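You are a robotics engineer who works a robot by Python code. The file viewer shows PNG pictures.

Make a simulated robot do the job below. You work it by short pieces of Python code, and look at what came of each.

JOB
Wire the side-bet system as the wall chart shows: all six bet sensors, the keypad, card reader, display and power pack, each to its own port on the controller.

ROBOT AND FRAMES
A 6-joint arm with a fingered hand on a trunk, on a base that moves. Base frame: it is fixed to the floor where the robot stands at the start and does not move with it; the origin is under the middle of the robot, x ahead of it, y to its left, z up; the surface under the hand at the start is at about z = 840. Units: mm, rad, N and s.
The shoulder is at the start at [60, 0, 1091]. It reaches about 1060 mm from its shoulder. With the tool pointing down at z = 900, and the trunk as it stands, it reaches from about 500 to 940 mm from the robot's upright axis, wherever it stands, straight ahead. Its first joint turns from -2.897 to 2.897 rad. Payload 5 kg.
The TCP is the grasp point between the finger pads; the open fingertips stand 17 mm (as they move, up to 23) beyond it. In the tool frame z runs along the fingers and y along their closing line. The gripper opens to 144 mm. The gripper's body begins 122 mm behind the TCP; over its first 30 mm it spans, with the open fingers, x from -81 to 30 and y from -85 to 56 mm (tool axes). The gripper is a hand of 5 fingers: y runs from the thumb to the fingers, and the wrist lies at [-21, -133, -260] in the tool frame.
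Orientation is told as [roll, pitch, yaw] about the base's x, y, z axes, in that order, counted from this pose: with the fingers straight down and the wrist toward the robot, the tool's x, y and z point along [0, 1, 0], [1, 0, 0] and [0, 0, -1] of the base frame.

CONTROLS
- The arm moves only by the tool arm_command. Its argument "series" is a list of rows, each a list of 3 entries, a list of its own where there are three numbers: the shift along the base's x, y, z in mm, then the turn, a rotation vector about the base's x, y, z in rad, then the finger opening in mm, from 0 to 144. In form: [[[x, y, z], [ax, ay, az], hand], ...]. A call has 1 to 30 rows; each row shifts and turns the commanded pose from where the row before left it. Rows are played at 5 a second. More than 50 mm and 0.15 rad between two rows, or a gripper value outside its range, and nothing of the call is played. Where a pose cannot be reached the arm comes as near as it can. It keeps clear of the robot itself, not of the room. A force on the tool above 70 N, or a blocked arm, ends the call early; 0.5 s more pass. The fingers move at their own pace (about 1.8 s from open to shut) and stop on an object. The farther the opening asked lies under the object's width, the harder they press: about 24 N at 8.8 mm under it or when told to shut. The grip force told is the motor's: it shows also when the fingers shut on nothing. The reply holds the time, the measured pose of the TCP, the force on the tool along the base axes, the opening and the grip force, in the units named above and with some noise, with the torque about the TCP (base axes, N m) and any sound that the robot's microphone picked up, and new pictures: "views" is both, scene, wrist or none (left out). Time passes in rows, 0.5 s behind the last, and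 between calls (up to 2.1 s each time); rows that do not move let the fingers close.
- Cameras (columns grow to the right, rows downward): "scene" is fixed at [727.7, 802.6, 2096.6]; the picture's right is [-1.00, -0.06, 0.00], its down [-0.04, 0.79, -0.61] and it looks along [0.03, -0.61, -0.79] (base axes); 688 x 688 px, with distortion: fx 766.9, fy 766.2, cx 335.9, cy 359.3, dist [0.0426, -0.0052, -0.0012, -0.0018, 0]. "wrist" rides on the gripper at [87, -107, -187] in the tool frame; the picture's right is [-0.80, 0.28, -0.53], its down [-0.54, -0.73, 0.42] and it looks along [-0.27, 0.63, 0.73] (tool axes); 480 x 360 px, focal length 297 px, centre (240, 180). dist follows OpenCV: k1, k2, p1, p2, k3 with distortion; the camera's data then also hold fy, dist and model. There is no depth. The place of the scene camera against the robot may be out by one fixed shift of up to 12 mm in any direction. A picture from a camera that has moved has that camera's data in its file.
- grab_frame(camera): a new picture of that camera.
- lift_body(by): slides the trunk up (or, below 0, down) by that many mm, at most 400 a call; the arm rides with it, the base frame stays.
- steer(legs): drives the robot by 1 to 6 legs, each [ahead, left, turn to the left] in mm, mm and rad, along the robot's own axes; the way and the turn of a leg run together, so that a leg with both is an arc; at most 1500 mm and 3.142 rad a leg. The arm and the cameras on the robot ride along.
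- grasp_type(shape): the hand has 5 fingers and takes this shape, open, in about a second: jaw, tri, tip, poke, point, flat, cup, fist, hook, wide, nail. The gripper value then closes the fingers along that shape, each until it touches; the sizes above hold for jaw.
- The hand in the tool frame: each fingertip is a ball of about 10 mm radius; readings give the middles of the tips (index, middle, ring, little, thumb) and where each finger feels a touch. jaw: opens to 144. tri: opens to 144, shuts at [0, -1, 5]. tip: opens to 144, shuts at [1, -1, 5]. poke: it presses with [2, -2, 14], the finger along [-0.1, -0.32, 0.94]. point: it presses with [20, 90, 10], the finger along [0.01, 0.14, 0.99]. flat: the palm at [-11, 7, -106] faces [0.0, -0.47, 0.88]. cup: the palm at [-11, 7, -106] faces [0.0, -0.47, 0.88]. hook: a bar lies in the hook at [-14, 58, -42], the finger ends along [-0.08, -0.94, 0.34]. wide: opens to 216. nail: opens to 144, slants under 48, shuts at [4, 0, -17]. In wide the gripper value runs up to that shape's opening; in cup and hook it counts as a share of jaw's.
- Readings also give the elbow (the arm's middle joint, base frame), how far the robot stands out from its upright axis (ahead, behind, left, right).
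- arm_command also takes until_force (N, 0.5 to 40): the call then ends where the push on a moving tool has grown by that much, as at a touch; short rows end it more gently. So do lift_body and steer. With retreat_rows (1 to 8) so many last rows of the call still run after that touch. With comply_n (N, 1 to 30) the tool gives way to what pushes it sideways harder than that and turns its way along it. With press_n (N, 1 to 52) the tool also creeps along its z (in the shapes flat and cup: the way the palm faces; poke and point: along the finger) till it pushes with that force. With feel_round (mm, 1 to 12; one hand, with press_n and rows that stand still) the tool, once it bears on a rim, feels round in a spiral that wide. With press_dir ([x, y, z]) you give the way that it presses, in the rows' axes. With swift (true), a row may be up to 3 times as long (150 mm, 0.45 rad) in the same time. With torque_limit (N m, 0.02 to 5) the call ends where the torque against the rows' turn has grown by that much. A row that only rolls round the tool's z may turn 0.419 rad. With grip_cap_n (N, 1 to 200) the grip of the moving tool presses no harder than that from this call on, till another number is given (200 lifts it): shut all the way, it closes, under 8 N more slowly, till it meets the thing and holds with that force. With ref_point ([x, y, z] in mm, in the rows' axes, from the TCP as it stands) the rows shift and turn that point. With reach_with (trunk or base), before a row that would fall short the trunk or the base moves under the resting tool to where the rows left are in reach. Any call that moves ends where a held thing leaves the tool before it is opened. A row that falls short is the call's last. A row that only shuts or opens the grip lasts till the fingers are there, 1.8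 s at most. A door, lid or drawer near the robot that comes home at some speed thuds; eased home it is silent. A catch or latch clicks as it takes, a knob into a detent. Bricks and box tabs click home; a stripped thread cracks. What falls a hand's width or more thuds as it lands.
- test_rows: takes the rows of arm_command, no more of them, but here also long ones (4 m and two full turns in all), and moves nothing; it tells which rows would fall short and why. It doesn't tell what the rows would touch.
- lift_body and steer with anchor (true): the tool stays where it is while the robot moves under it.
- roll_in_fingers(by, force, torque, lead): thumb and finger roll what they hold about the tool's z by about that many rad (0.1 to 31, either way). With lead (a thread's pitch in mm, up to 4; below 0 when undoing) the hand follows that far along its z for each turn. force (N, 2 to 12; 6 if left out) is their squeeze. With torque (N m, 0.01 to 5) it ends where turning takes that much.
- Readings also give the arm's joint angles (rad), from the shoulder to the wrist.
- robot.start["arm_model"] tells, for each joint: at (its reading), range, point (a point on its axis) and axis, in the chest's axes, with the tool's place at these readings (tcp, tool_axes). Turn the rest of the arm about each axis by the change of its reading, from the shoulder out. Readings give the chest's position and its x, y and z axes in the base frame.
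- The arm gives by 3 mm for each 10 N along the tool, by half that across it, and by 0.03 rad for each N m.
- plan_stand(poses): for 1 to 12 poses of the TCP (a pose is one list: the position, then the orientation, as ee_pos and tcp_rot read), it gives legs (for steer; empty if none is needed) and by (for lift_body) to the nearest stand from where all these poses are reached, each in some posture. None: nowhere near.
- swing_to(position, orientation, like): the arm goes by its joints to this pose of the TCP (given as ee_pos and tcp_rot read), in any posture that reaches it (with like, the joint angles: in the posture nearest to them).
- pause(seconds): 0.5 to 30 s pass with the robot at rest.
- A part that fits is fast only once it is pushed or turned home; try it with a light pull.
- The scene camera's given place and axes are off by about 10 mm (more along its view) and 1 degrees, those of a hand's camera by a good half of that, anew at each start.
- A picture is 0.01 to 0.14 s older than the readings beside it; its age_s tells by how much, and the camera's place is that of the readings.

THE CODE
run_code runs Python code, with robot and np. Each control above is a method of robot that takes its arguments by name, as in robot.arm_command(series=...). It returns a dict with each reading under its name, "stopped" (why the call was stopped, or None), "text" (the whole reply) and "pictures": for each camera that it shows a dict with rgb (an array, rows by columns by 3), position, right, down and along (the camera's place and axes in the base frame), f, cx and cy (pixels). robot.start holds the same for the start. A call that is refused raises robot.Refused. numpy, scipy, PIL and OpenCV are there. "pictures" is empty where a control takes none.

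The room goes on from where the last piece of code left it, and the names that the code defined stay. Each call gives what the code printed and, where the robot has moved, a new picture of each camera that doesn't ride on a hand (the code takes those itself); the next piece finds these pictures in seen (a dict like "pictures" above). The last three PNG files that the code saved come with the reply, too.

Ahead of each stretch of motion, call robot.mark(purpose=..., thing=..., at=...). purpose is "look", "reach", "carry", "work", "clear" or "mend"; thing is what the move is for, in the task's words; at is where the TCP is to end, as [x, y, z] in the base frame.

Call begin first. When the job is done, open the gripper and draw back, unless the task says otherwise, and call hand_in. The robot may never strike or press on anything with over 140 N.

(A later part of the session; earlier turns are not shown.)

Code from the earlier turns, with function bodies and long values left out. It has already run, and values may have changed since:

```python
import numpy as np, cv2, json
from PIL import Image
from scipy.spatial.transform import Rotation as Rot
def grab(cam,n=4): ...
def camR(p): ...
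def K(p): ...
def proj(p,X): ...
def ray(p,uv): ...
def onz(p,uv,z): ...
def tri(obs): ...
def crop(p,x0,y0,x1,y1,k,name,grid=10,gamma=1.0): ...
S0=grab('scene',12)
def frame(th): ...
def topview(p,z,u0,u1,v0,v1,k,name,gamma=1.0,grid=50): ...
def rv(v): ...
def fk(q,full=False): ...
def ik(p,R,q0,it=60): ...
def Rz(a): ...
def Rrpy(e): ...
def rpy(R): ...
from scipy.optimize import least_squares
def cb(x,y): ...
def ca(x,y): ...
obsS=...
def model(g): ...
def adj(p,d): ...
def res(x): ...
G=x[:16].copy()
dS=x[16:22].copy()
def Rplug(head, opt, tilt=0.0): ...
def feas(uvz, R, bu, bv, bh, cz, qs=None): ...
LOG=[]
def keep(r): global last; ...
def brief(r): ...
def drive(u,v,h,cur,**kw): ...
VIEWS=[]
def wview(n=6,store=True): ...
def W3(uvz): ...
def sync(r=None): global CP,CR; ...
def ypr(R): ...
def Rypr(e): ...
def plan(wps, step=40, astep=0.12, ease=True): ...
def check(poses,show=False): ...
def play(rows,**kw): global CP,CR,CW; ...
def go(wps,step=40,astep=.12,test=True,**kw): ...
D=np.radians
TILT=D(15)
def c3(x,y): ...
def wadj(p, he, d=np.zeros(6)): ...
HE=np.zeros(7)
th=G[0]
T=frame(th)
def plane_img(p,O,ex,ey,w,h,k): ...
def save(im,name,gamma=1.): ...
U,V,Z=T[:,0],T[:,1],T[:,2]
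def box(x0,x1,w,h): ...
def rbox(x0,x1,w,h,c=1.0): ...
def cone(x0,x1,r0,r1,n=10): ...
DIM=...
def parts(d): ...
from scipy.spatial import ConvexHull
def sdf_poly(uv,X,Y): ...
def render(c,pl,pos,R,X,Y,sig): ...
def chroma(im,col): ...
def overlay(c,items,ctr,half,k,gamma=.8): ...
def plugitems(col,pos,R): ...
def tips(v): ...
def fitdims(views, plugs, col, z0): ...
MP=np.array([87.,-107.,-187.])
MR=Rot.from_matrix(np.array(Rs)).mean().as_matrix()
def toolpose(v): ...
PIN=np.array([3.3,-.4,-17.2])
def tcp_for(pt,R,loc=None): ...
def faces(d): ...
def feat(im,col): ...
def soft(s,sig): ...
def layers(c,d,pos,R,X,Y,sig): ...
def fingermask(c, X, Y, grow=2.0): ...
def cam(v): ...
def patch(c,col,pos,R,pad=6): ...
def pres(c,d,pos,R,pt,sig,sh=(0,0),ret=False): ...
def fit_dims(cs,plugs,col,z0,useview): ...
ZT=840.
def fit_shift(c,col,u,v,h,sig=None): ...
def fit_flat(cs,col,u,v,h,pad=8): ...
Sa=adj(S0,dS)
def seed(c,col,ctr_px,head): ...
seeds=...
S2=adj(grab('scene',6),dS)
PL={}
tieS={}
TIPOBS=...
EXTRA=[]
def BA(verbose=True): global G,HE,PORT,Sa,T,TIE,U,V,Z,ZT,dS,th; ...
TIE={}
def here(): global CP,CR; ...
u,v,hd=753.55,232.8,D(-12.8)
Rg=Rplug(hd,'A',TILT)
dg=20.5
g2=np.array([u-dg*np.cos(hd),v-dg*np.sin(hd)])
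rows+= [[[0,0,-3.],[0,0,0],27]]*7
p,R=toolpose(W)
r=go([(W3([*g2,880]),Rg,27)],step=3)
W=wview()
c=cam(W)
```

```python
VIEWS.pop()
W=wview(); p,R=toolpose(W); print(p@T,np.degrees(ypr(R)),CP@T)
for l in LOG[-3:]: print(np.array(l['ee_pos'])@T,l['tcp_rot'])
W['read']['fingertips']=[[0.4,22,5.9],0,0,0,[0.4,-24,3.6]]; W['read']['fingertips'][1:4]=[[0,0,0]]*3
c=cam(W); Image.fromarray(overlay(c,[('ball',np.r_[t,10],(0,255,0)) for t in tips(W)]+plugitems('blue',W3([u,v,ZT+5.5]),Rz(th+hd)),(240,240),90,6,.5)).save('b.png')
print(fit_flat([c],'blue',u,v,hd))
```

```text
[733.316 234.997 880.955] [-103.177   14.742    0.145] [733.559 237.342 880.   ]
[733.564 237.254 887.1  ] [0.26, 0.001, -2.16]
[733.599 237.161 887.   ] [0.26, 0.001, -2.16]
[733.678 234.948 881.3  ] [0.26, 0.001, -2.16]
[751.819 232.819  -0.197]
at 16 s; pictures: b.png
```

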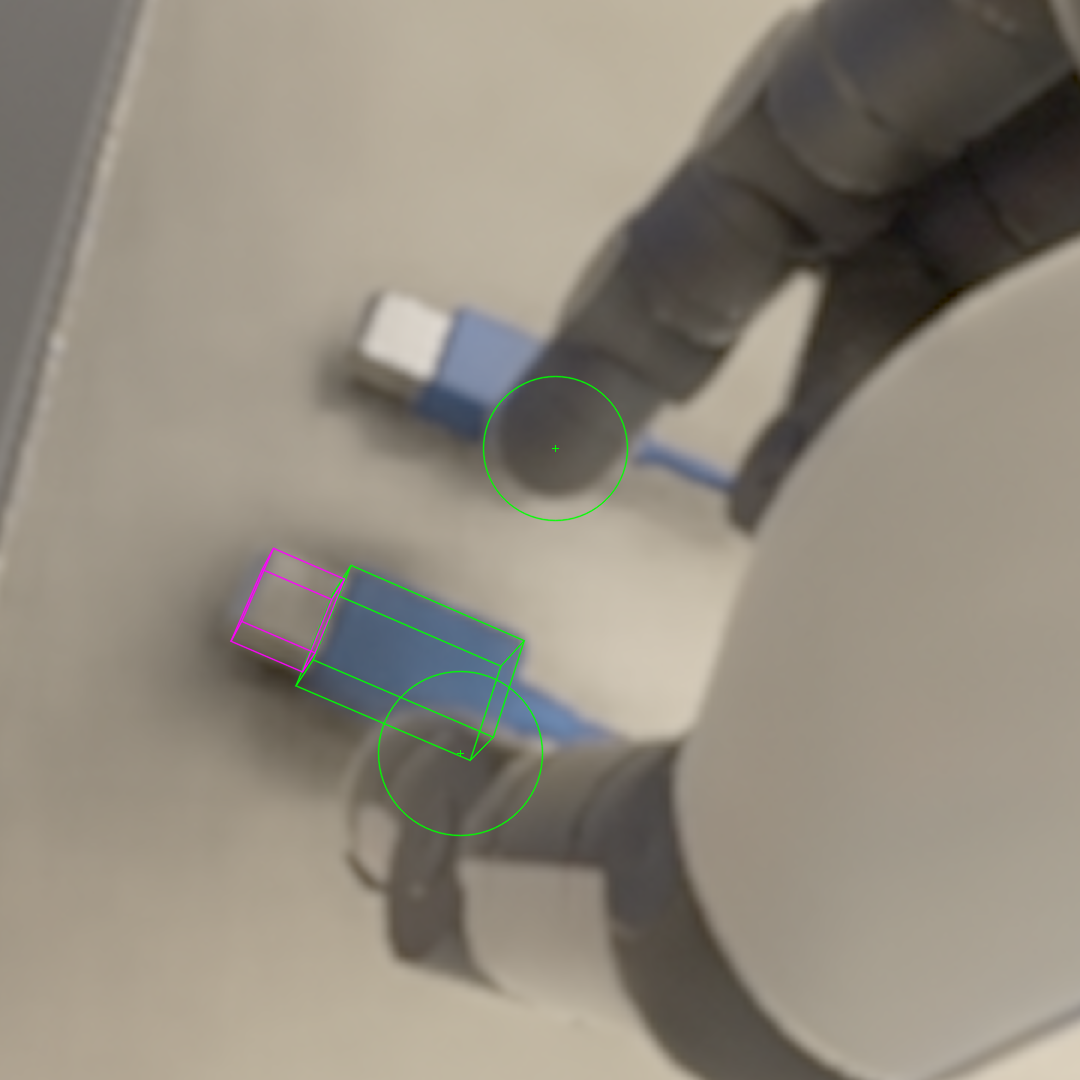

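```python
VIEWS.pop()
PIN=np.array([.6,-1.5,4.8])
here(); u,v=753.,232.8; g2=np.array([u-dg*np.cos(hd),v-dg*np.sin(hd)])
rows,_=plan([(tcp_for(W3([*g2,862]),Rg),Rg,25)],step=8)
rows+= [[[0,0,-3.],[0,0,0],25]]*6
r=play(rows,until_force=3.); print(r['text'])
W=wview(); p,R=toolpose(W); print('pinch',(p+R@PIN)@T,g2, tips(W)@T)
c=cam(W); Image.fromarray(overlay(c,[('ball',np.r_[t,10],(0,255,0)) for t in tips(W)]+plugitems('blue',W3([u,v,ZT+5.5]),Rz(th+hd)),(240,235),60,8,.6)).save('a.png')
```

```text
time: 18.4
ee_pos: [768.1, -34.1, 858.1]
tcp_rot: [0.262, -0.007, -2.151]
wrist_force: [0.4, 0.4, 1.0]
torque: [0.03, 0.02, 0.02]
gripper_width: 26.3
grip_force: 0.1
shape: tip
fingertips: [[0.7, 21.8, 5.1], [-11.8, -4.6, -67.6], [-34.5, -9.2, -78.6], [-51.9, -12.6, -88.3], [0.1, -24.7, 4.2]]
touch: [-, -, -, -, [-8.1, -26.0, 16.7]]
joint angles: [-0.396, 0.707, 0.0, 1.552, -1.127, 1.443, 2.238]
elbow: [424.2, 112.8, 1336.5]
joints allow a turn about the tool's z of: [1.571, -1.745]
trunk travel left (down, up): [-500.0, 90.0]
robot x, y, heading: [108.5, 121.6, -0.353]
stands out: [748.0, 319.0, 319.0, 319.0]
chest position: [110.6, 122.7, 1090.9]
chest axes: [[0.9378, -0.3472, -0.0013], [0.3472, 0.9378, -0.001], [0.0016, 0.0005, 1.0]]
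stopped in row 8: the force on the tool changed by as much as was asked; the commanded pose now lies on the row's line, as far along as the tool got
pinch [734.076 237.356 854.677] [733.009 237.342] [[729.15  214.581 854.509]
 [738.527 260.136 855.032]]
at 18 s; pictures: scene, a.png
```

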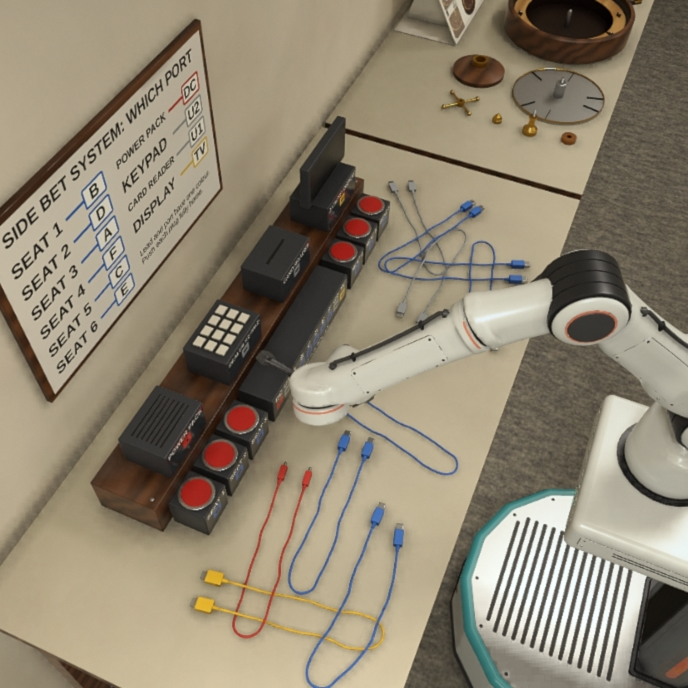

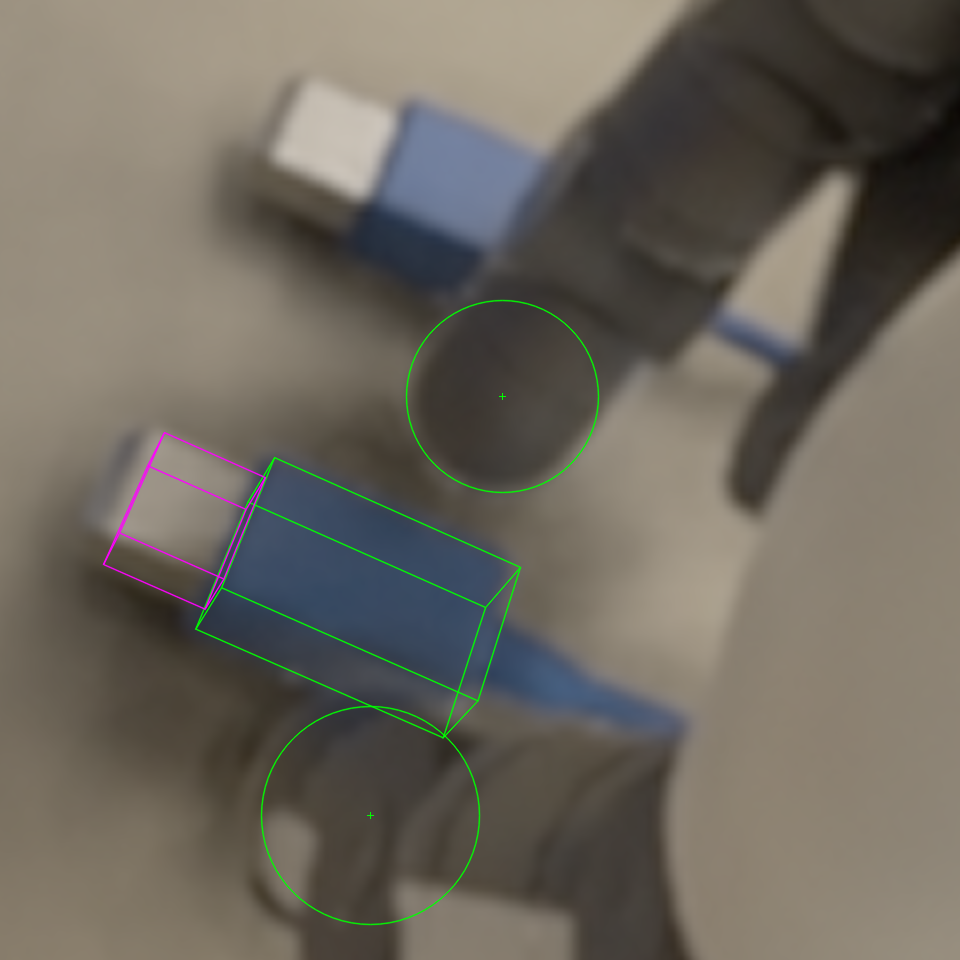

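```python
r=play([[[0,0,0],[0,0,0],0.]],grip_cap_n=12); print(r['text'])
W=wview(store=False); p,R=toolpose(W); print('pinch',(p+R@PIN)@T,g2, tips(W)@T)
c=cam(W); Image.fromarray(overlay(c,[('ball',np.r_[t,10],(0,255,0)) for t in tips(W)]+plugitems('blue',W3([u,v,845.5]),Rz(th+hd)),(240,235),60,8,.6)).save('a.png')
```

```text
time: 19.9
ee_pos: [768.0, -34.0, 858.0]
tcp_rot: [0.262, -0.007, -2.151]
wrist_force: [0.6, 0.0, -0.3]
mean force: [0.08, -0.25, 0.48]
torque: [-0.02, -0.04, -0.01]
gripper_width: 13.4
grip_force: 11.4
shape: tip
fingertips: [[0.7, 14.9, 5.4], [-12.6, -4.2, -76.2], [-34.9, -10.4, -85.9], [-50.9, -11.3, -94.6], [-0.5, -17.0, 4.3]]
touch: [[0.4, 7.1, 5.1], -, -, -, [0.2, -7.9, 4.3]]
joint angles: [-0.396, 0.707, 0.0, 1.552, -1.127, 1.443, 2.238]
elbow: [423.8, 110.7, 1333.3]
joints allow a turn about the tool's z of: [1.571, -1.745]
trunk travel left (down, up): [-500.0, 90.0]
robot x, y, heading: [108.5, 121.6, -0.353]
stands out: [748.0, 319.0, 319.0, 319.0]
chest position: [110.6, 122.7, 1090.9]
chest axes: [[0.9378, -0.3472, -0.0014], [0.3472, 0.9378, -0.001], [0.0016, 0.0005, 1.0]]
pinch [734.087 237.292 854.58 ] [733.009 237.342] [[730.745 221.232 854.11 ]
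 [736.315 252.678 854.699]]
at 20 s; pictures: scene, a.png
```

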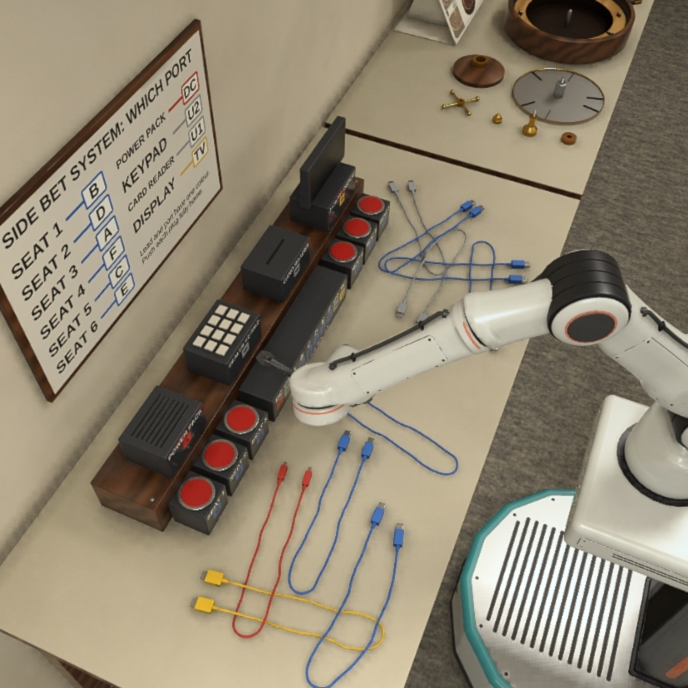

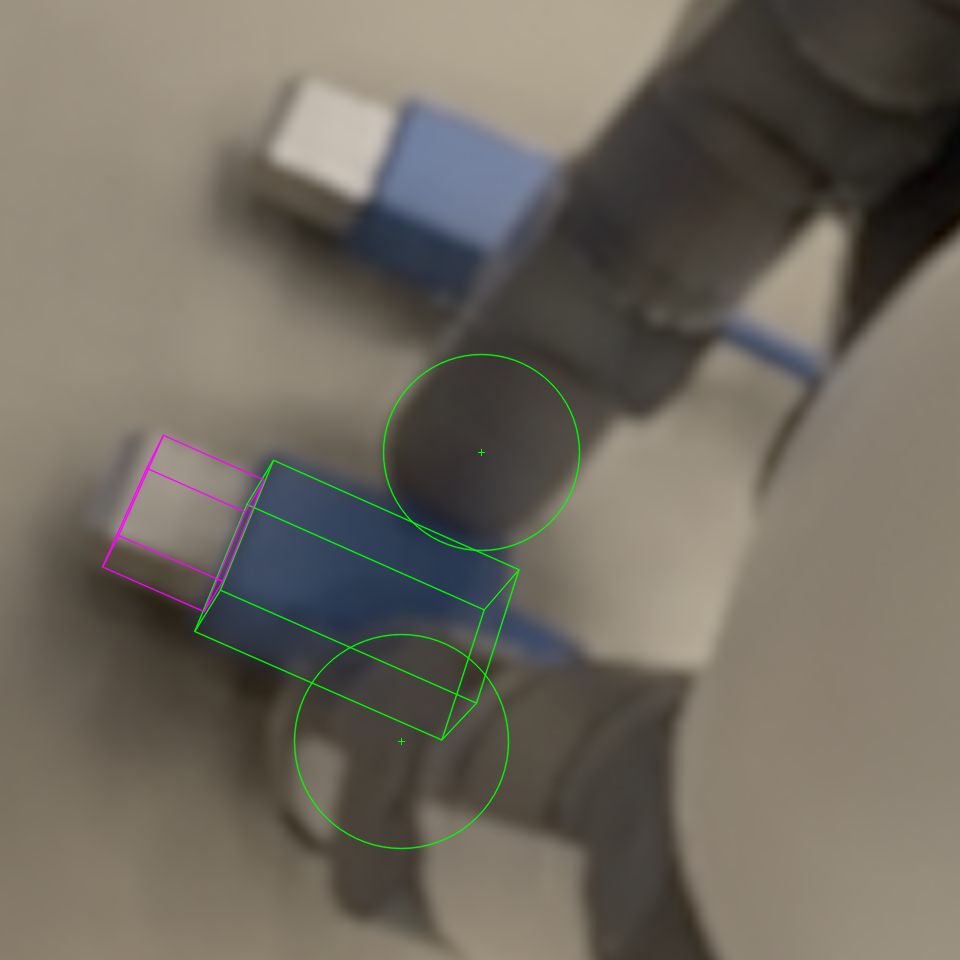

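```python
THUMB=(np.array([(262,730),(320,648),(415,606),(500,620),(560,650),(760,655),(760,1000),(262,1000)])-np.array([401,741]))/8.
def fingermask(c,X,Y,grow=1.5):
    if 'dist' in c: return np.zeros(X.shape,bool)
    m=np.zeros((360,480),np.uint8)
    cv2.fillPoly(m,[np.array([(480,140),(380,97),(345,95),(322,108),(290,135),(258,180),(248,212),(268,222),(268,240),(260,270),(255,300),(260,360),(330,360),(412,283),(460,360),(480,360)])],1)
    p,R=toolpose(c['raw']); f=np.array(c['read']['fingertips'])
    if c['read']['shape']=='nail':
        cv2.fillPoly(m,[np.array([(220,258),(255,250),(258,290),(270,290),(270,360),(205,360)])],1); cv2.circle(m,(255,212),14,1,-1)
    else:
        a=proj(c,R@f[4]+p); cv2.fillPoly(m,[np.round(THUMB+a).astype(np.int32)],1)
        b=proj(c,R@f[0]+p); cv2.line(m,tuple(np.round(b).astype(int).tolist()),(285,170),1,25)
    return m[np.clip(Y,0,359),np.clip(X,0,479)]>0
DIM['blue']['tl']=12.5
ZAX={'blue':846.5}
def fit_flat(cs,col,u,v,h,pad=8):
    d=DIM[col]; z=ZAX[col]
    for it in range(2):
        pts=[patch(c,col,W3([u,v,z]),Rz(th+h),pad) for c in cs]
        s=least_squares(lambda x:np.concatenate([pres(c,d,W3([x[0],x[1],z]),Rz(th+x[2]),pt,(1.0 if 'dist' in c else 1.45)*(1.8 if it==0 else 1)) for c,pt in zip(cs,pts)]),[u,v,h],x_scale=[1,1,.03],loss='soft_l1',f_scale=.1); u,v,h=s.x; pad=6
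    return s.x
xg=fit_flat([cam(W)],'blue',u,v,hd); print(xg,np.degrees(xg[2])); print(fit_flat([cam(VIEWS[-1])],'blue',u,v,hd))
Wgrip=W
# port centres by template
def portmeas(c,name,ret=False):
    P0=PORT[name]; hw,hh=12.75,12.0
    q=proj(c,np.array([P0+a*V*15.5+b*Z*z_ for a in(-1,1) for b,z_ in((-1,15),(1,13))])); h,w=c['f32'].shape[:2]
    if q.min()<1 or q[:,0].max()>w-2 or q[:,1].max()>h-2: return None
    lo=np.floor(q.min(0)-1).astype(int); hi=np.ceil(q.max(0)+2).astype(int); lo=np.maximum(lo,0); hi=np.minimum(hi,[w,h])
    X,Y=np.meshgrid(np.arange(lo[0],hi[0]),np.arange(lo[1],hi[1])); im=c['f32'][lo[1]:hi[1],lo[0]:hi[0]]
    ok=sdf_poly(q,X,Y)<.5
    if fingermask(c,X,Y)[ok].mean()>.05: return None
    col={'DC':'red','PP':'red','TV':'yellow','DP':'yellow','U1':'grey','U2':'grey','KP':'grey','CR':'grey'}.get(name,'blue')
    f={'blue':im[...,2]-.9*im[...,0],'red':im[...,0]-im[...,1],'yellow':im[...,0]-1.1*im[...,2],'grey':im.mean(2)}[col]
    iw,ih={'blue':(7.5,5.5),'red':(3.5,3.5),'yellow':(7.5,2.8),'grey':(6.5,2.8)}[col]
    rect=lambda a,b: proj(c,np.array([P0+i*V*a+j*Z*b for i in(-1,1) for j in(-1,1)]))
    qo,qi=rect(hw,hh),rect(iw,ih)
    def prod(qq,x,sig):
        e=ConvexHull(qq).equations; return np.prod([soft(a*(X-x[0])+b*(Y-x[1])+d,sig) for a,b,d in e],0)
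    def res(x):
        A=np.stack([prod(qo,x,x[2])[ok],prod(qi,x,x[2])[ok],np.ones(ok.sum())],1); k=np.linalg.lstsq(A,f[ok],rcond=None)[0]; return (A@k-f[ok])/abs(k[0])
    s=least_squares(res,[0,0,1.3],bounds=([-5,-5,.6],[5,5,2.5]),loss='soft_l1',f_scale=.1)
    return proj(c,P0)+s.x[:2],s.x,np.sqrt(np.mean(s.fun**2))
for j,vw in enumerate(VIEWS[:4]):
    c=cam(vw); o=[]
    for k in list(vw['obs']):
        if k[0]=='b': continue
        m=portmeas(c,k)
        if m is not None: o.append('%s %s %.2f'%(k,np.round(m[0]-vw['obs'][k],1),m[2]))
    print(j,' | '.join(o))
for k in obsS:
    if k[0]!='b':
        m=portmeas(Sa,k); print(k,np.round(m[0]-obsS[k],2),np.round(m[1],2),round(m[2],2),end=' | ')
```

```text
[753.503 232.425  -0.157] -9.009202826234185
[753.7   232.597  -0.221]
0 DC [0.3 0. ] 0.02 | U1 [ 0.5 -0.5] 0.04 | A [0.3 0.2] 0.02 | B [ 0.2 -0.2] 0.02 | C [0.  0.1] 0.02 | D [0.2 0.2] 0.02 | E [0.  0.4] 0.02 | F [0.1 0.2] 0.02 | U2 [0.6 0.3] 0.04 | TV [0.1 0.3] 0.02 | S2 [0.1 0.3] 0.02 | S3 [-0.1  0.8] 0.02 | S4 [0.  0.4] 0.02 | KP [0.5 0.3] 0.05 | CR [1.1 1. ] 0.07
1 DC [ 0.2 -0.2] 0.04 | U1 [ 0.2 -0.5] 0.07 | A [0.1 0.1] 0.04 | B [ 0.  -0.1] 0.03 | C [0.2 0.1] 0.03 | D [0.1 0.4] 0.03 | E [0.  0.2] 0.03 | F [-0.2 -0. ] 0.03 | U2 [ 0.1 -0.1] 0.05 | TV [-0.2 -0. ] 0.02 | S4 [0.  0.4] 0.02 | KP [-0.2 -0.6] 0.07 | CR [-0.1 -0. ] 0.05
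2 U1 [0.3 0.2] 0.10 | A [0.1 0.5] 0.05 | B [-0.1  0.4] 0.04 | C [-0.3  0.6] 0.04 | D [-0.1  0.6] 0.04 | E [-0.2  0.7] 0.04 | F [0.  0.4] 0.03 | CR [ 0.2 -0. ] 0.10
3 DC [0.3 0. ] 0.06 | U1 [ 0.8 -0.8] 0.10 | A [ 0.4 -0.2] 0.06 | B [ 0.  -0.5] 0.05 | C [ 0.5 -0.4] 0.04 | D [ 0.7 -0.5] 0.03 | E [ 0.9 -0.3] 0.03 | F [ 0.4 -0.5] 0.02 | TV [ 0.  -0.4] 0.03 | CR [-0.2  0.3] 0.08 | DP [0.9 0.1] 0.04
DC [ 0.12 -0.1 ] [ 0.18 -0.19  2.5 ] 0.02 | U1 [ 0.06 -0.68] [ 0.21 -0.82  2.5 ] 0.01 | A [ 0.48 -0.42] [ 0.43 -0.67  2.5 ] 0.01 | TV [ 0.38 -0.07] [ 0.14 -0.12  1.63] 0.08 | U2 [ 0.37 -1.33] [ 0.18 -1.29  2.5 ] 0.01 | F [0.14 0.24] [0.16 0.13 2.5 ] 0.0 | S1 [ 0.18 -0.54] [0.14 0.16 2.5 ] 0.02 | S2 [0.14 0.31] [0.15 0.2  2.5 ] 0.01 | S3 [-0.07  0.34] [0.21 0.16 2.5 ] 0.01 | S4 [0.29 0.47] [0.11 0.1  2.5 ] 0.01 | S5 [-1.01  5.26] [-1.11  5.    2.5 ] 0.0 | S6 [-0.14  1.57] [0.02 0.98 2.5 ] 0.0 | PP [ 0.23 -0.28] [-0.02 -0.44  2.5 ] 0.03 | KP [ 0.13 -1.01] [ 0.07 -0.37  2.5 ] 0.02 | CR [ 0.2  -1.04] [ 0.34 -0.63  2.5 ] 0.02 | DP [0.03 2.35] [0.19 2.07 2.5 ] 0.01 |
at 20 s; pictures: none, as the robot has not moved
```

```python
for vw in VIEWS[:4]:
    c=cam(vw)
    for k in list(vw['obs']):
        if k[0]=='b' or k in('U1','U2','KP','CR'): continue
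        m=portmeas(c,k)
        if m is not None: vw['obs'][k]=m[0]
for k in('DC','A','F','S1','S2','S3','S4'): obsS[k]=portmeas(Sa,k)[0]
EXTRA[:]=[lambda x:(x[29]-841)/.6, lambda x:(x[4]-x[5])/.5]
sol=BA()
xg=fit_flat([cam(Wgrip)],'blue',*xg); print(xg,np.degrees(xg[2]))
def inhand_from_table(v,col,x):
    p,R=toolpose(v); return R.T@(W3([x[0],x[1],ZAX[col]])-p), R.T@Rz(th+x[2])
HP,HR=inhand_from_table(Wgrip,'blue',xg); COL='blue'; print(HP,HR)
def tool_for(pos,Rp):
    R=Rp@HR.T; return np.array(pos)-R@HP,R
def at_port(name,gap,dv=0,dz=0):
    # tool pose with the plug's tip 'gap' mm before the port
    return tool_for(PORT[name]-U*(gap+DIM[COL]['tl'])+V*dv+Z*dz,Rz(th))
here()
p1,R1=at_port('S3',8)
robot.mark(purpose="carry",thing="blue lead's plug to seat 3",at=at_port('S3',-12)[0].round().tolist())
pm,Rm=at_port('S3',45,dv=-25,dz=8)
r=go([(CP+[0,0,16]-U*3,CR,0),(pm,Rm,0)],step=22); print(r['text'])
W=wview(); crop(W,0,0,480,360,3,'a.png',20,.7)
def showhand(W,name='b.png',ports=()):
    c=cam(W); p,R=toolpose(W); it=plugitems(COL,p+R@HP,R@HR)
    for k in ports:
        it.append(('loop',np.array([PORT[k]+a*V*12.75+b*Z*12 for a,b in((-1,-1),(1,-1),(1,1),(-1,1))]),(255,255,0)))
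    im=overlay(c,it,(228,238),60,8,.6)
    if name: Image.fromarray(im).save(name)
    return im
showhand(W);
```

```text
th -20.44757097523498 G [ 799.332  145.036   33.01   873.567  873.752  229.831   79.821  879.149  958.89   475.066  265.17    45.737 -183.145   34.925  911.187] ZT 840.9301993908254 0.5559643936085856 
sd [0.003 0.516 2.186 0.081 0.689 0.754 0.499 0.316 0.627 0.836 2.64  2.302 2.144 2.414 0.321 0.776] 
dS [ -9.09  -13.902 -17.938   0.01    0.015  -0.001] 
HE [-0.644 -2.532 -0.97 ] [-3.585  4.449 -5.138 -0.043] sd [0.64  0.648 1.169] [1.687 1.45  2.192 0.964] rms 0.6785754373798631
[-0.036  0.121 -0.117] [1.15  0.595 0.377]
[-0.024 -0.157  0.006] [-1.189  0.088 -0.368]
[-0.126  0.089  0.273] [-0.507  0.042  0.411]
[ 0.468 -0.271 -0.094] [ 0.026 -0.897  0.562]
[-0.164  0.203 -0.023] [ 0.397  0.378 -1.113]
[array([-0.357,  1.28 ]), array([-0.146, -0.015]), array([-0.02 ,  0.017])]
[753.597 231.505  -0.162] -9.275799602999957
[17.796 -0.726 17.796] [[ 0.964 -0.056  0.26 ]
 [-0.059 -0.998  0.005]
 [ 0.259 -0.02  -0.966]]
t 21.9 uvz [719.  352.2 892.2] rot [0.269, -0.01, -1.988] F(uvz) [-0.4 -0.   0.1] w 13.3 g 11.6 stop None
time: 21.9
ee_pos: [796.7, 78.8, 892.2]
tcp_rot: [0.269, -0.01, -1.988]
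wrist_force: [-0.4, 0.1, 0.1]
torque: [0.0, 0.0, -0.02]
gripper_width: 13.3
grip_force: 11.6
shape: tip
fingertips: [[0.7, 14.9, 5.4], [-12.2, -3.6, -83.1], [-36.4, -6.4, -92.4], [-53.2, -6.8, -100.5], [-0.5, -17.0, 4.3]]
touch: [[0.7, 8.3, 5.0], -, -, -, [0.3, -8.1, 3.5]]
joint angles: [-0.579, 0.696, 0.0, 1.475, -1.145, 1.539, 2.159]
elbow: [415.0, 155.4, 1335.4]
joints allow a turn about the tool's z of: [1.745, -1.92]
trunk travel left (down, up): [-500.0, 90.0]
robot x, y, heading: [108.5, 121.6, -0.353]
stands out: [714.0, 319.0, 404.0, 319.0]
chest position: [110.6, 123.2, 1091.0]
chest axes: [[0.9377, -0.3473, -0.0012], [0.3473, 0.9378, -0.0014], [0.0016, 0.0009, 1.0]]
at 22 s; pictures: scene, a.png, b.png
```

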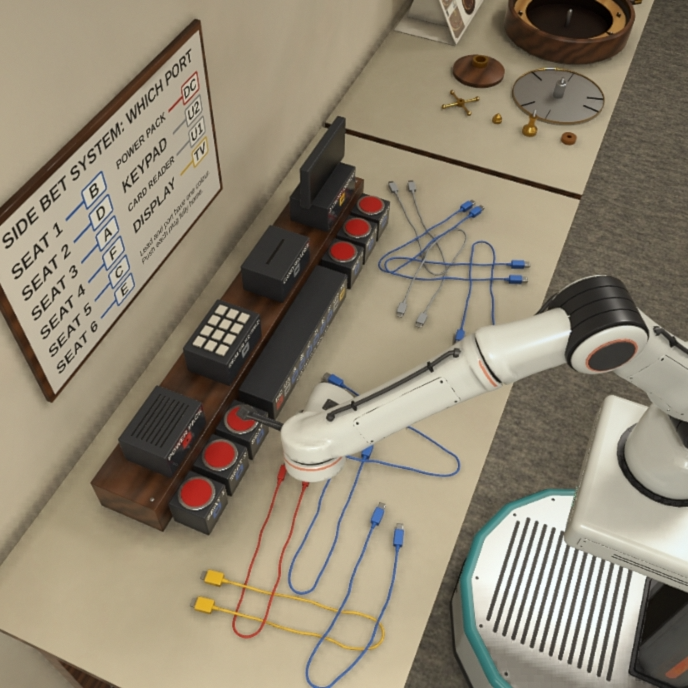

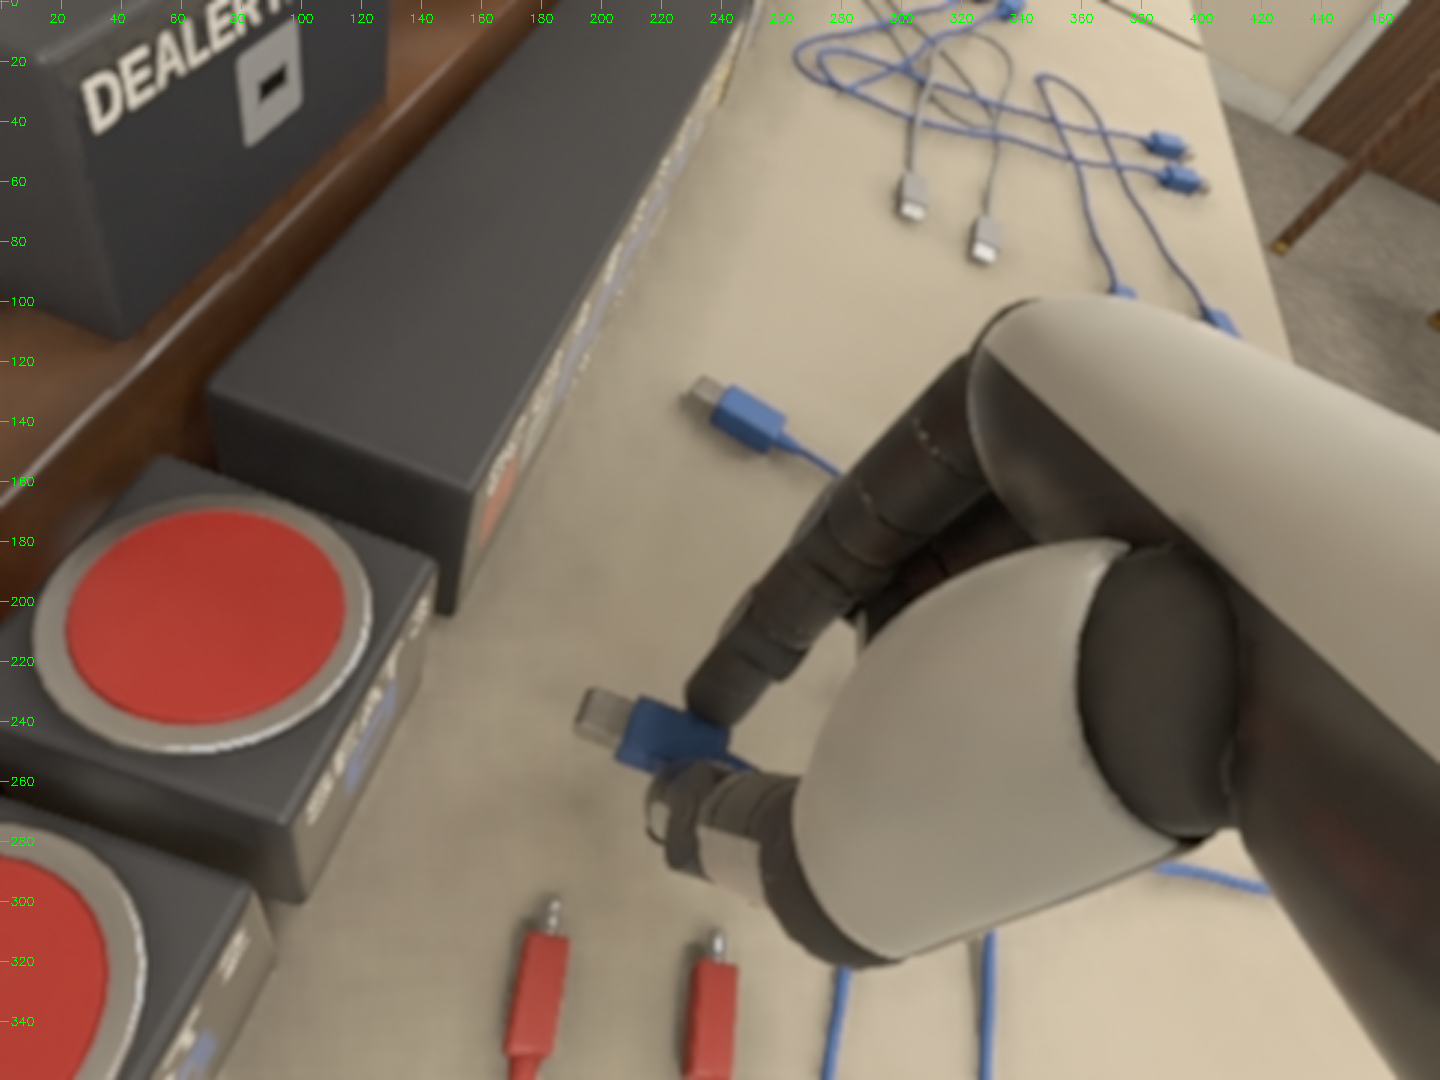

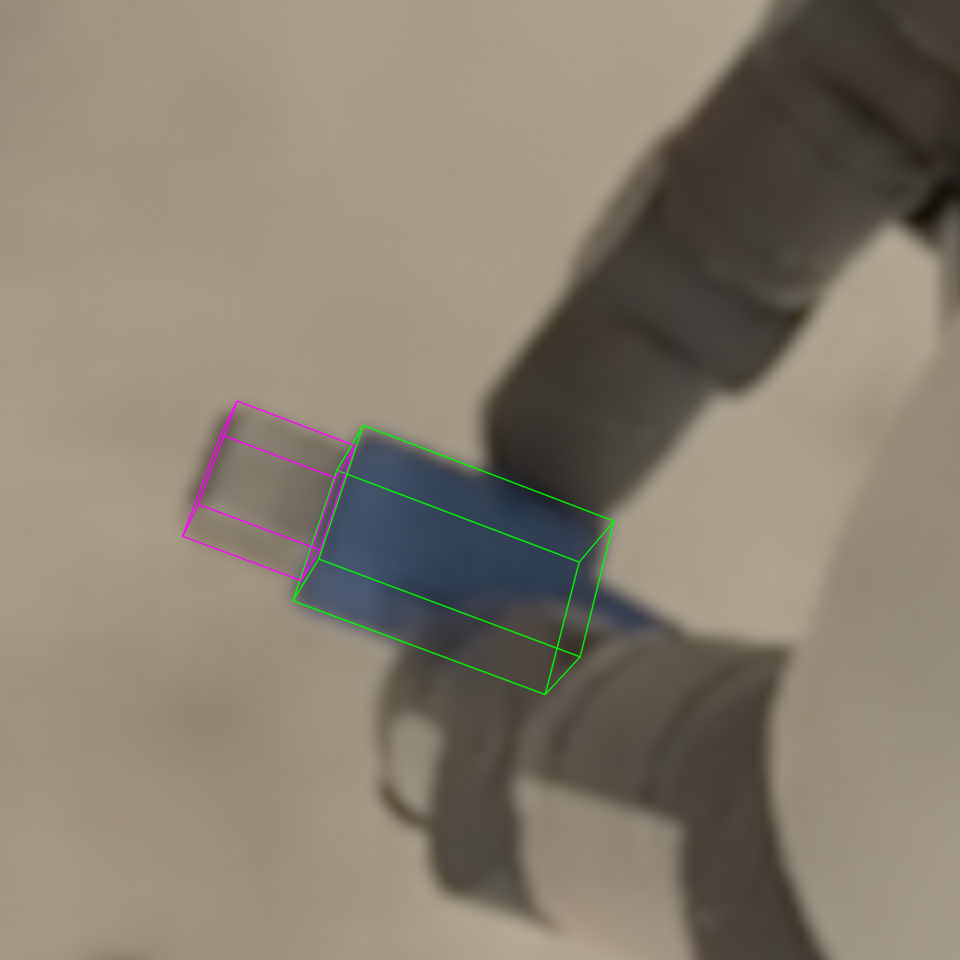

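```python
def btnmeas(c,name,rad=23.5):
    P0=PORT[name]; a=np.arange(32)*np.pi/16; ring=lambda r:proj(c,P0+r*(np.cos(a)[:,None]*U+np.sin(a)[:,None]*V))
    if (P0-c['position'])@camR(c)[2]<50: return None
    q=ring(rad+4); h,w=c['f32'].shape[:2]
    if q.min()<1 or q[:,0].max()>w-2 or q[:,1].max()>h-2: return None
    lo=np.maximum(np.floor(q.min(0)-2).astype(int),0); hi=np.minimum(np.ceil(q.max(0)+3).astype(int),[w,h])
    X,Y=np.meshgrid(np.arange(lo[0],hi[0]),np.arange(lo[1],hi[1])); im=c['f32'][lo[1]:hi[1],lo[0]:hi[0]]
    ok=sdf_poly(q,X,Y)<1.5
    if fingermask(c,X,Y)[ok].mean()>.02: return None
    f=(im[...,0]-1.1*im[...,1])[ok]
    def res(x):
        A=np.stack([soft(sdf_poly(ring(x[2]),X-x[0],Y-x[1]),1.4)[ok],np.ones(ok.sum())],1); k=np.linalg.lstsq(A,f,rcond=None)[0]; return (A@k-f)/abs(k[0])
    s=least_squares(res,[0,0,rad],loss='soft_l1',f_scale=.1); return proj(c,P0)+s.x[:2],s.x,np.sqrt(np.mean(s.fun**2))
DONE=set()
def observe(v,verbose=True,minang=.12,only=None):
    c=cam(v); v.setdefault('obs',{}); o=[]
    for k,P in PORT.items():
        if only and k not in only: continue
        d=P-c['position']
        if d@camR(c)[2]<60: continue
        if k[0]=='b': m=btnmeas(c,k)
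        elif k in DONE or d@U/np.linalg.norm(d)<minang: continue
        else: m=portmeas(c,k)
        if m is not None:
            good=m[2]<.11 and np.abs(m[1][:2]).max()<4
            o.append('%s %s %.2f%s'%(k,np.round(m[1],1),m[2],'' if good else ' X'))
            if good: v['obs'][k]=m[0]
    if verbose: print(' | '.join(o))
for vw in VIEWS[:4]: observe(vw,only=['b%d'%i for i in range(1,7)])
observe(W,minang=.07)
for i in range(1,7):
    m=btnmeas(Sa,'b%d'%i); print(m[1],m[2]); obsS['b%d'%i]=m[0]
```

```text
b3 [ 0.2 -0.4 25.6] 0.03
b4 [ 0.3 -0.  25.9] 0.03

b4 [ 0.  -0.6 26. ] 0.04 | b5 [ 0.2 -0.6 25.9] 0.05 | b6 [ 0.5 -0.4 25.5] 0.04
DC [ 0.  -0.8  2.5] 0.02 | U1 [ 1.3 -3.6  2.5] 0.01 | A [ 0.9 -1.4  2.5] 0.01 | B [0.1 0.9 2.5] 0.00 | C [-0.   1.5  2.5] 0.00 | D [-0.4  2.4  2.5] 0.00 | E [-0.3  2.1  2.5] 0.00 | F [-1.7  5.   2.5] 0.00 X | U2 [0.6 1.  2.5] 0.00 | TV [-0.9  3.8  2.5] 0.00 | S3 [-1.3 -0.9  2.5] 0.04 | b3 [-2.  -0.2 25.9] 0.03 | KP [-1.5 -1.   1.2] 0.09
[ 0.097  0.147 25.83 ] 0.021970451663661197
[ 0.142  0.067 25.8  ] 0.026635908962824244
[ 0.208 -0.16  25.692] 0.01853504090885594
[-0.033 -0.238 25.795] 0.021805231904011665
[ 0.035 -0.193 25.583] 0.025860681447858865
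[ 0.068 -0.21  25.607] 0.03288266272716652
at 22 s; pictures: none, as the robot has not moved
```

```python
W['obs']={k:W['obs'][k] for k in('b3','KP','S3','DC')}
sol=BA()
xg=fit_flat([cam(Wgrip)],'blue',*xg); print(xg,np.degrees(xg[2])); HP,HR=inhand_from_table(Wgrip,'blue',xg); print(HP)
c=cam(W)
for k in W['obs']: print(k,proj(c,PORT[k])-W['obs'][k])
it=[('loop',np.array([PORT[k]+a*V*12.75+b*Z*12 for a,b in((-1,-1),(1,-1),(1,1),(-1,1))]),(255,255,0)) for k in('S3','DC','KP')]
Image.fromarray(np.hstack([overlay(c,it,proj(c,PORT[k]),35,8,.6) for k in('S3','DC','KP')])).save('a.png')
```

```text
th -20.563042801513994 G [ 799.222  146.485   32.957  873.608  873.941  229.826   79.786  879.213  958.645  476.122  266.545   47.107 -181.514   35.129  911.44 ] ZT 841.0207040245239 0.5527500241442076 
sd [0.002 0.508 1.856 0.069 0.684 0.749 0.405 0.298 0.537 0.78  2.293 1.918 1.847 2.124 0.235 0.753] 
dS [ -6.864 -16.165 -16.378   0.012   0.015  -0.003] 
HE [-0.79  -2.767 -0.233] [-4.397  4.794 -3.408 -0.519] sd [0.61  0.613 1.061] [1.587 1.327 1.885 0.981] rms 0.6652844906126962
[-0.059  0.131 -0.076] [1.184 0.487 0.568]
[-0.035 -0.128 -0.03 ] [-0.95   0.286 -0.322]
[-0.095  0.088  0.306] [-0.573 -0.075  0.461]
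[ 0.568 -0.34  -0.048] [ 0.08  -1.132  0.418]
[-0.062  0.18   0.003] [ 0.064  0.501 -1.082]
[-0.128  0.029 -0.114] [ 0.423  0.135 -0.14 ]
[array([-0.081,  1.669]), array([0.038, 0.101]), array([0.166, 0.138])]
[753.255 232.813  -0.164] -9.373256054619585
[17.959 -0.549 17.84 ]
b3 [ 0.152 -0.519]
KP [0.075 0.116]
S3 [0.279 0.489]
DC [-0.651  0.138]
at 22 s; pictures: a.png
```

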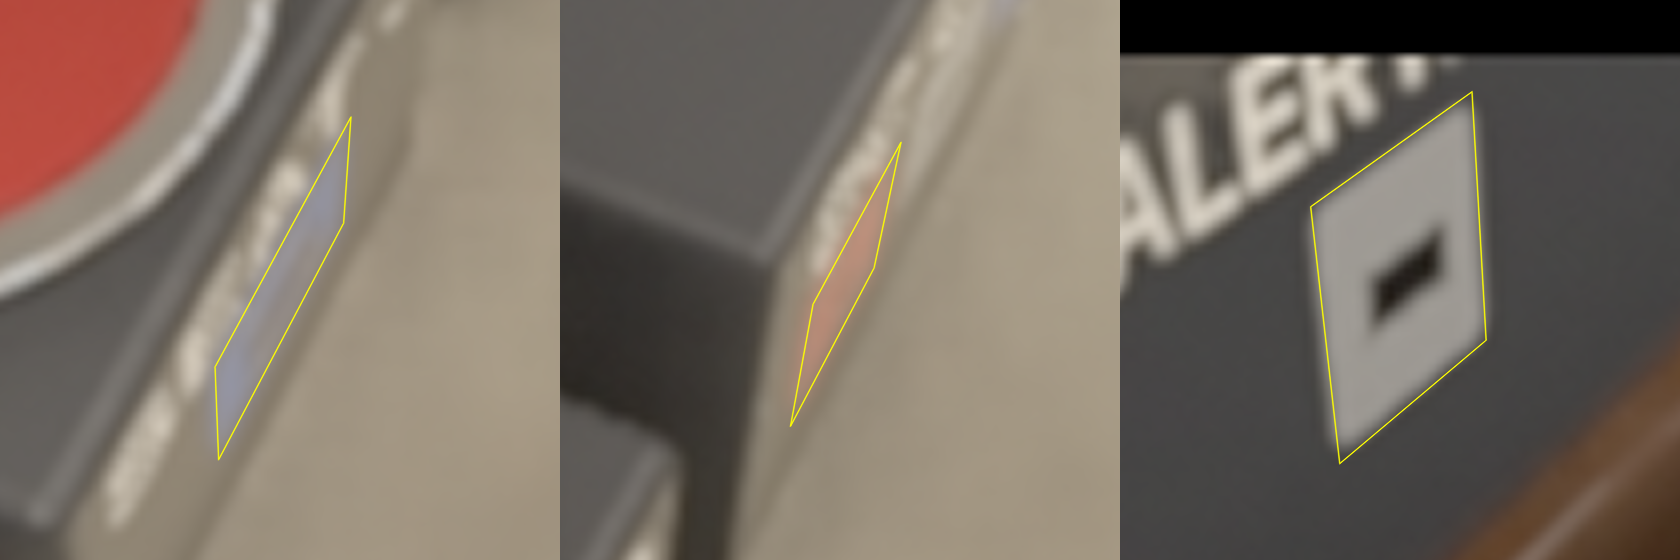

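```python
def plugpose(v=None):
    p,R=toolpose(v) if v else (CP,CR); return p+R@HP,R@HR
def rel(name,v=None):
    pos,R=plugpose(v); tip=pos+R[:,0]*DIM[COL]['tl']
    e=(tip-PORT[name])@T; a=np.degrees(Rot.from_matrix(Rz(-th)@R).as_rotvec()); print('tip-port uvz',np.round(e,2),'roll,pitch,yaw',np.round(a,2)); return e
here(); r=go([(*at_port('S3',14,dz=1),0),(*at_port('S3',4),0)],step=14)
W=wview(store=False); rel('S3',W); showhand(W,ports=['S3']); print(r['fingertips'])
```

```text
t 23.4 uvz [760.7 372.8 884.4] rot [0.257, -0.003, -1.982] F(uvz) [-1.1  0.6 -0.5] w 13.3 g 11.9 stop None
tip-port uvz [-4.32 -3.47 -0.65] roll,pitch,yaw [0.24 0.22 0.2 ]
[[0.7, 14.9, 5.4], [-12.2, -3.6, -83.1], [-36.4, -6.4, -92.4], [-53.2, -6.8, -100.5], [-0.5, -17.0, 4.3]]
at 23 s; pictures: scene, b.png
```

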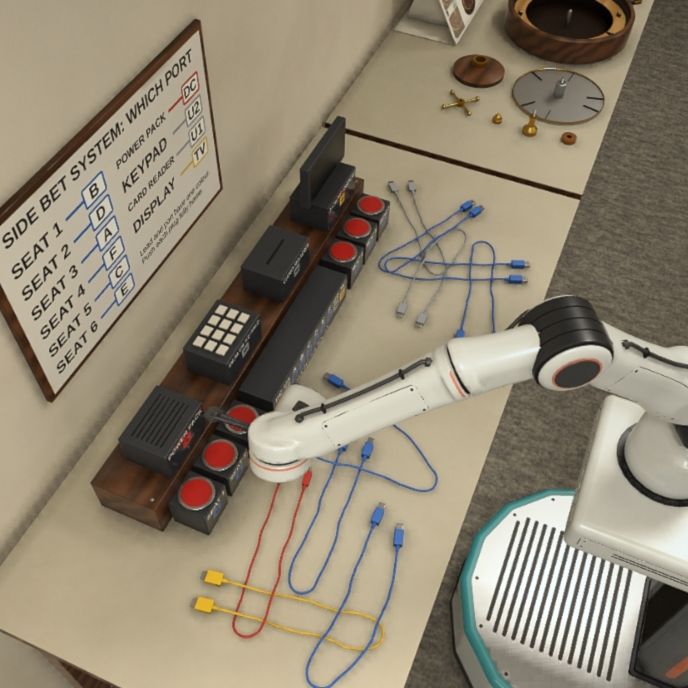

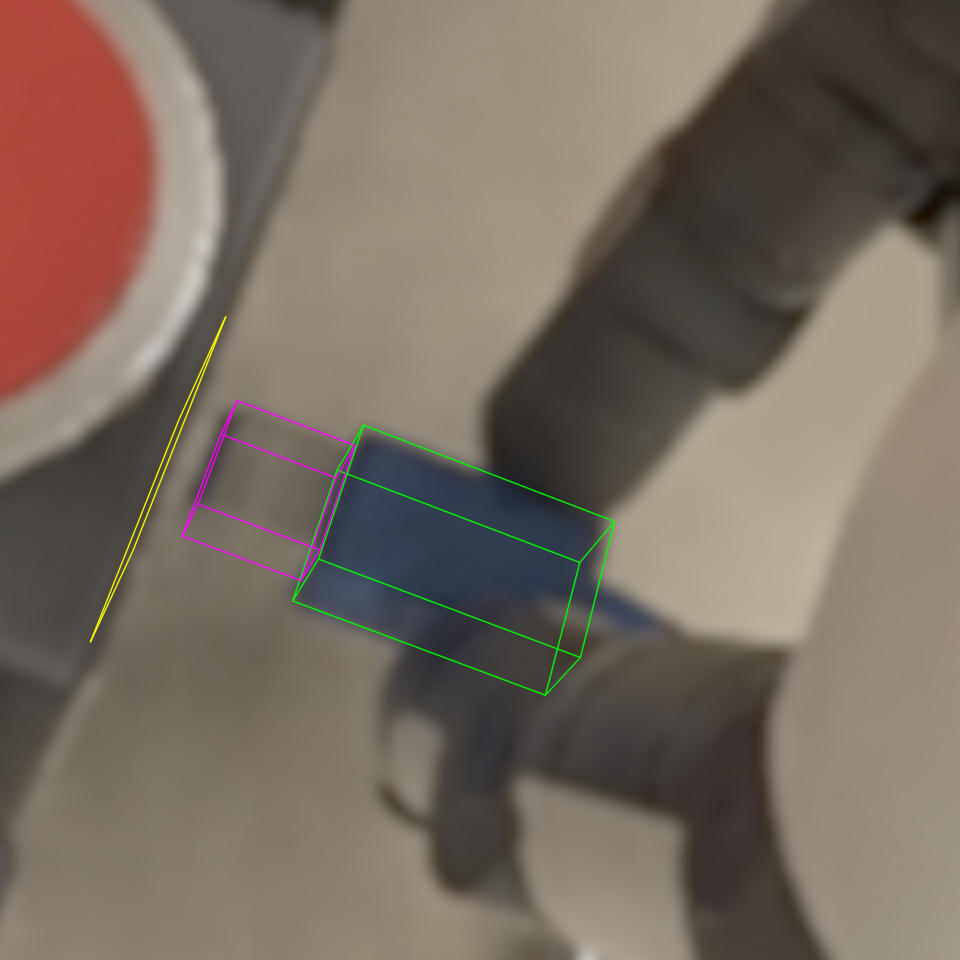

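```python
for l in LOG[-2:]: print(l['joint angles'],l['chest position'])
here(); r=go([(*at_port('S3',2),0)],step=14); print(r['joint angles'])
W=wview(store=False); rel('S3',W);
```

```text
[-0.579, 0.696, 0.0, 1.475, -1.145, 1.539, 2.159] [110.6, 123.2, 1091.0]
[-0.565, 0.831, 0.0, 1.253, -1.155, 1.613, 2.053] [110.8, 123.1, 1091.0]
t 24.0 uvz [761.6 379.1 886.5] rot [0.261, -0.013, -1.992] F(uvz) [ 0.8 -0.  -0.7] w 13.3 g 12.2 stop None
[-0.572, 0.852, 0.0, 1.22, -1.169, 1.646, 2.044]
tip-port uvz [-2.23  1.57  0.32] roll,pitch,yaw [-0.29  0.13 -0.28]
at 24 s; pictures: scene
```

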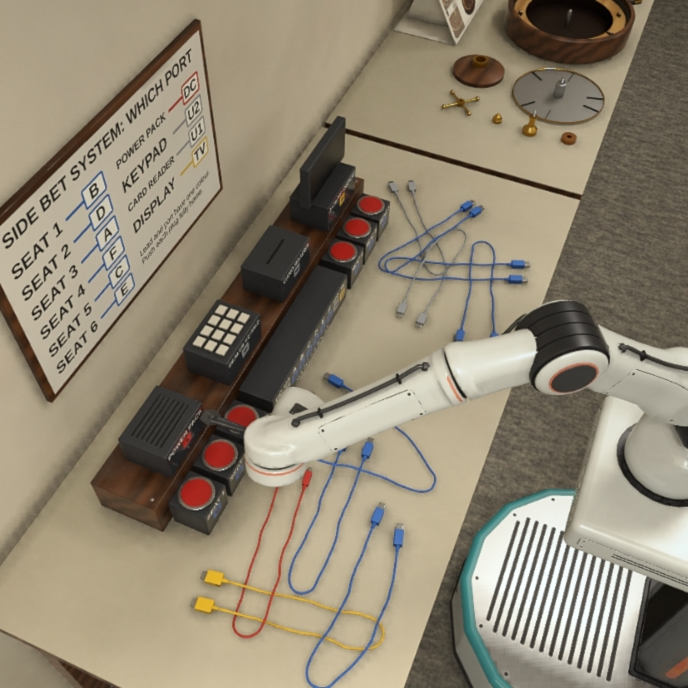

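```python
def settle(n=12,show=False):
    global CP,CR
    prev=None
    for i in range(n):
        p=robot.grab_frame(camera='wrist')['pictures']['wrist']; CP,CR=toolpose(p)
        if show: print(np.round(CP@T,2),end=' ')
        if prev is not None and np.linalg.norm(p['position']-prev)<.05 and i>=2: break
        prev=p['position']
    if show: print()
    return CP,CR
settle(show=True); e=rel('S3')
robot.mark(purpose="work",thing="push blue plug into seat 3",at=at_port('S3',-12.5)[0].round().tolist())
def row(d,w,a=(0,0,0)): return [(T@np.array(d,float)).tolist(),(T@np.array(a,float)).tolist(),float(w)]
rows=[row([.5,-1.2,-.2],0)]+[row([2,0,0],0)]*8
r=play(rows,until_force=3.); print(r['text']); settle(show=True)
W=wview(store=False); rel('S3',W); showhand(W,ports=['S3']);
```

```text
[762.55 378.85 886.9 ] [762.55 378.85 886.9 ] [762.55 378.85 886.9 ] 
tip-port uvz [-2.23  1.57  0.32] roll,pitch,yaw [-0.29  0.13 -0.28]
time: 25.6
ee_pos: [852.2, 84.8, 885.7]
tcp_rot: [0.261, -0.011, -1.992]
wrist_force: [0.7, -0.8, -0.9]
torque: [0.03, 0.04, 0.03]
gripper_width: 14.5
grip_force: 12.4
shape: tip
fingertips: [[0.7, 14.9, 5.4], [-12.2, -3.6, -83.1], [-36.4, -6.4, -92.4], [-53.2, -6.8, -100.5], [0.2, -17.6, 4.2]]
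touch: [[1.0, 7.7, 5.0], -, -, -, [1.1, -9.6, 4.6]]
joint angles: [-0.567, 0.86, 0.0, 1.203, -1.171, 1.649, 2.033]
elbow: [450.9, 163.5, 1290.3]
joints allow a turn about the tool's z of: [1.745, -1.92]
trunk travel left (down, up): [-500.0, 90.0]
robot x, y, heading: [108.6, 121.6, -0.353]
stands out: [765.0, 319.0, 426.0, 319.0]
chest position: [110.9, 123.1, 1090.9]
chest axes: [[0.9378, -0.3473, -0.0015], [0.3473, 0.9378, -0.0014], [0.0019, 0.0008, 1.0]]
stopped in row 5: the force on the tool changed by as much as was asked; the commanded pose now lies on the row's line, as far along as the tool got
[766.02 378.51 888.53] [766.02 378.51 888.53] [766.02 378.51 888.53] 
tip-port uvz [1.25 1.17 1.99] roll,pitch,yaw [-0.28  0.06 -0.36]
at 26 s; pictures: scene, b.png
```

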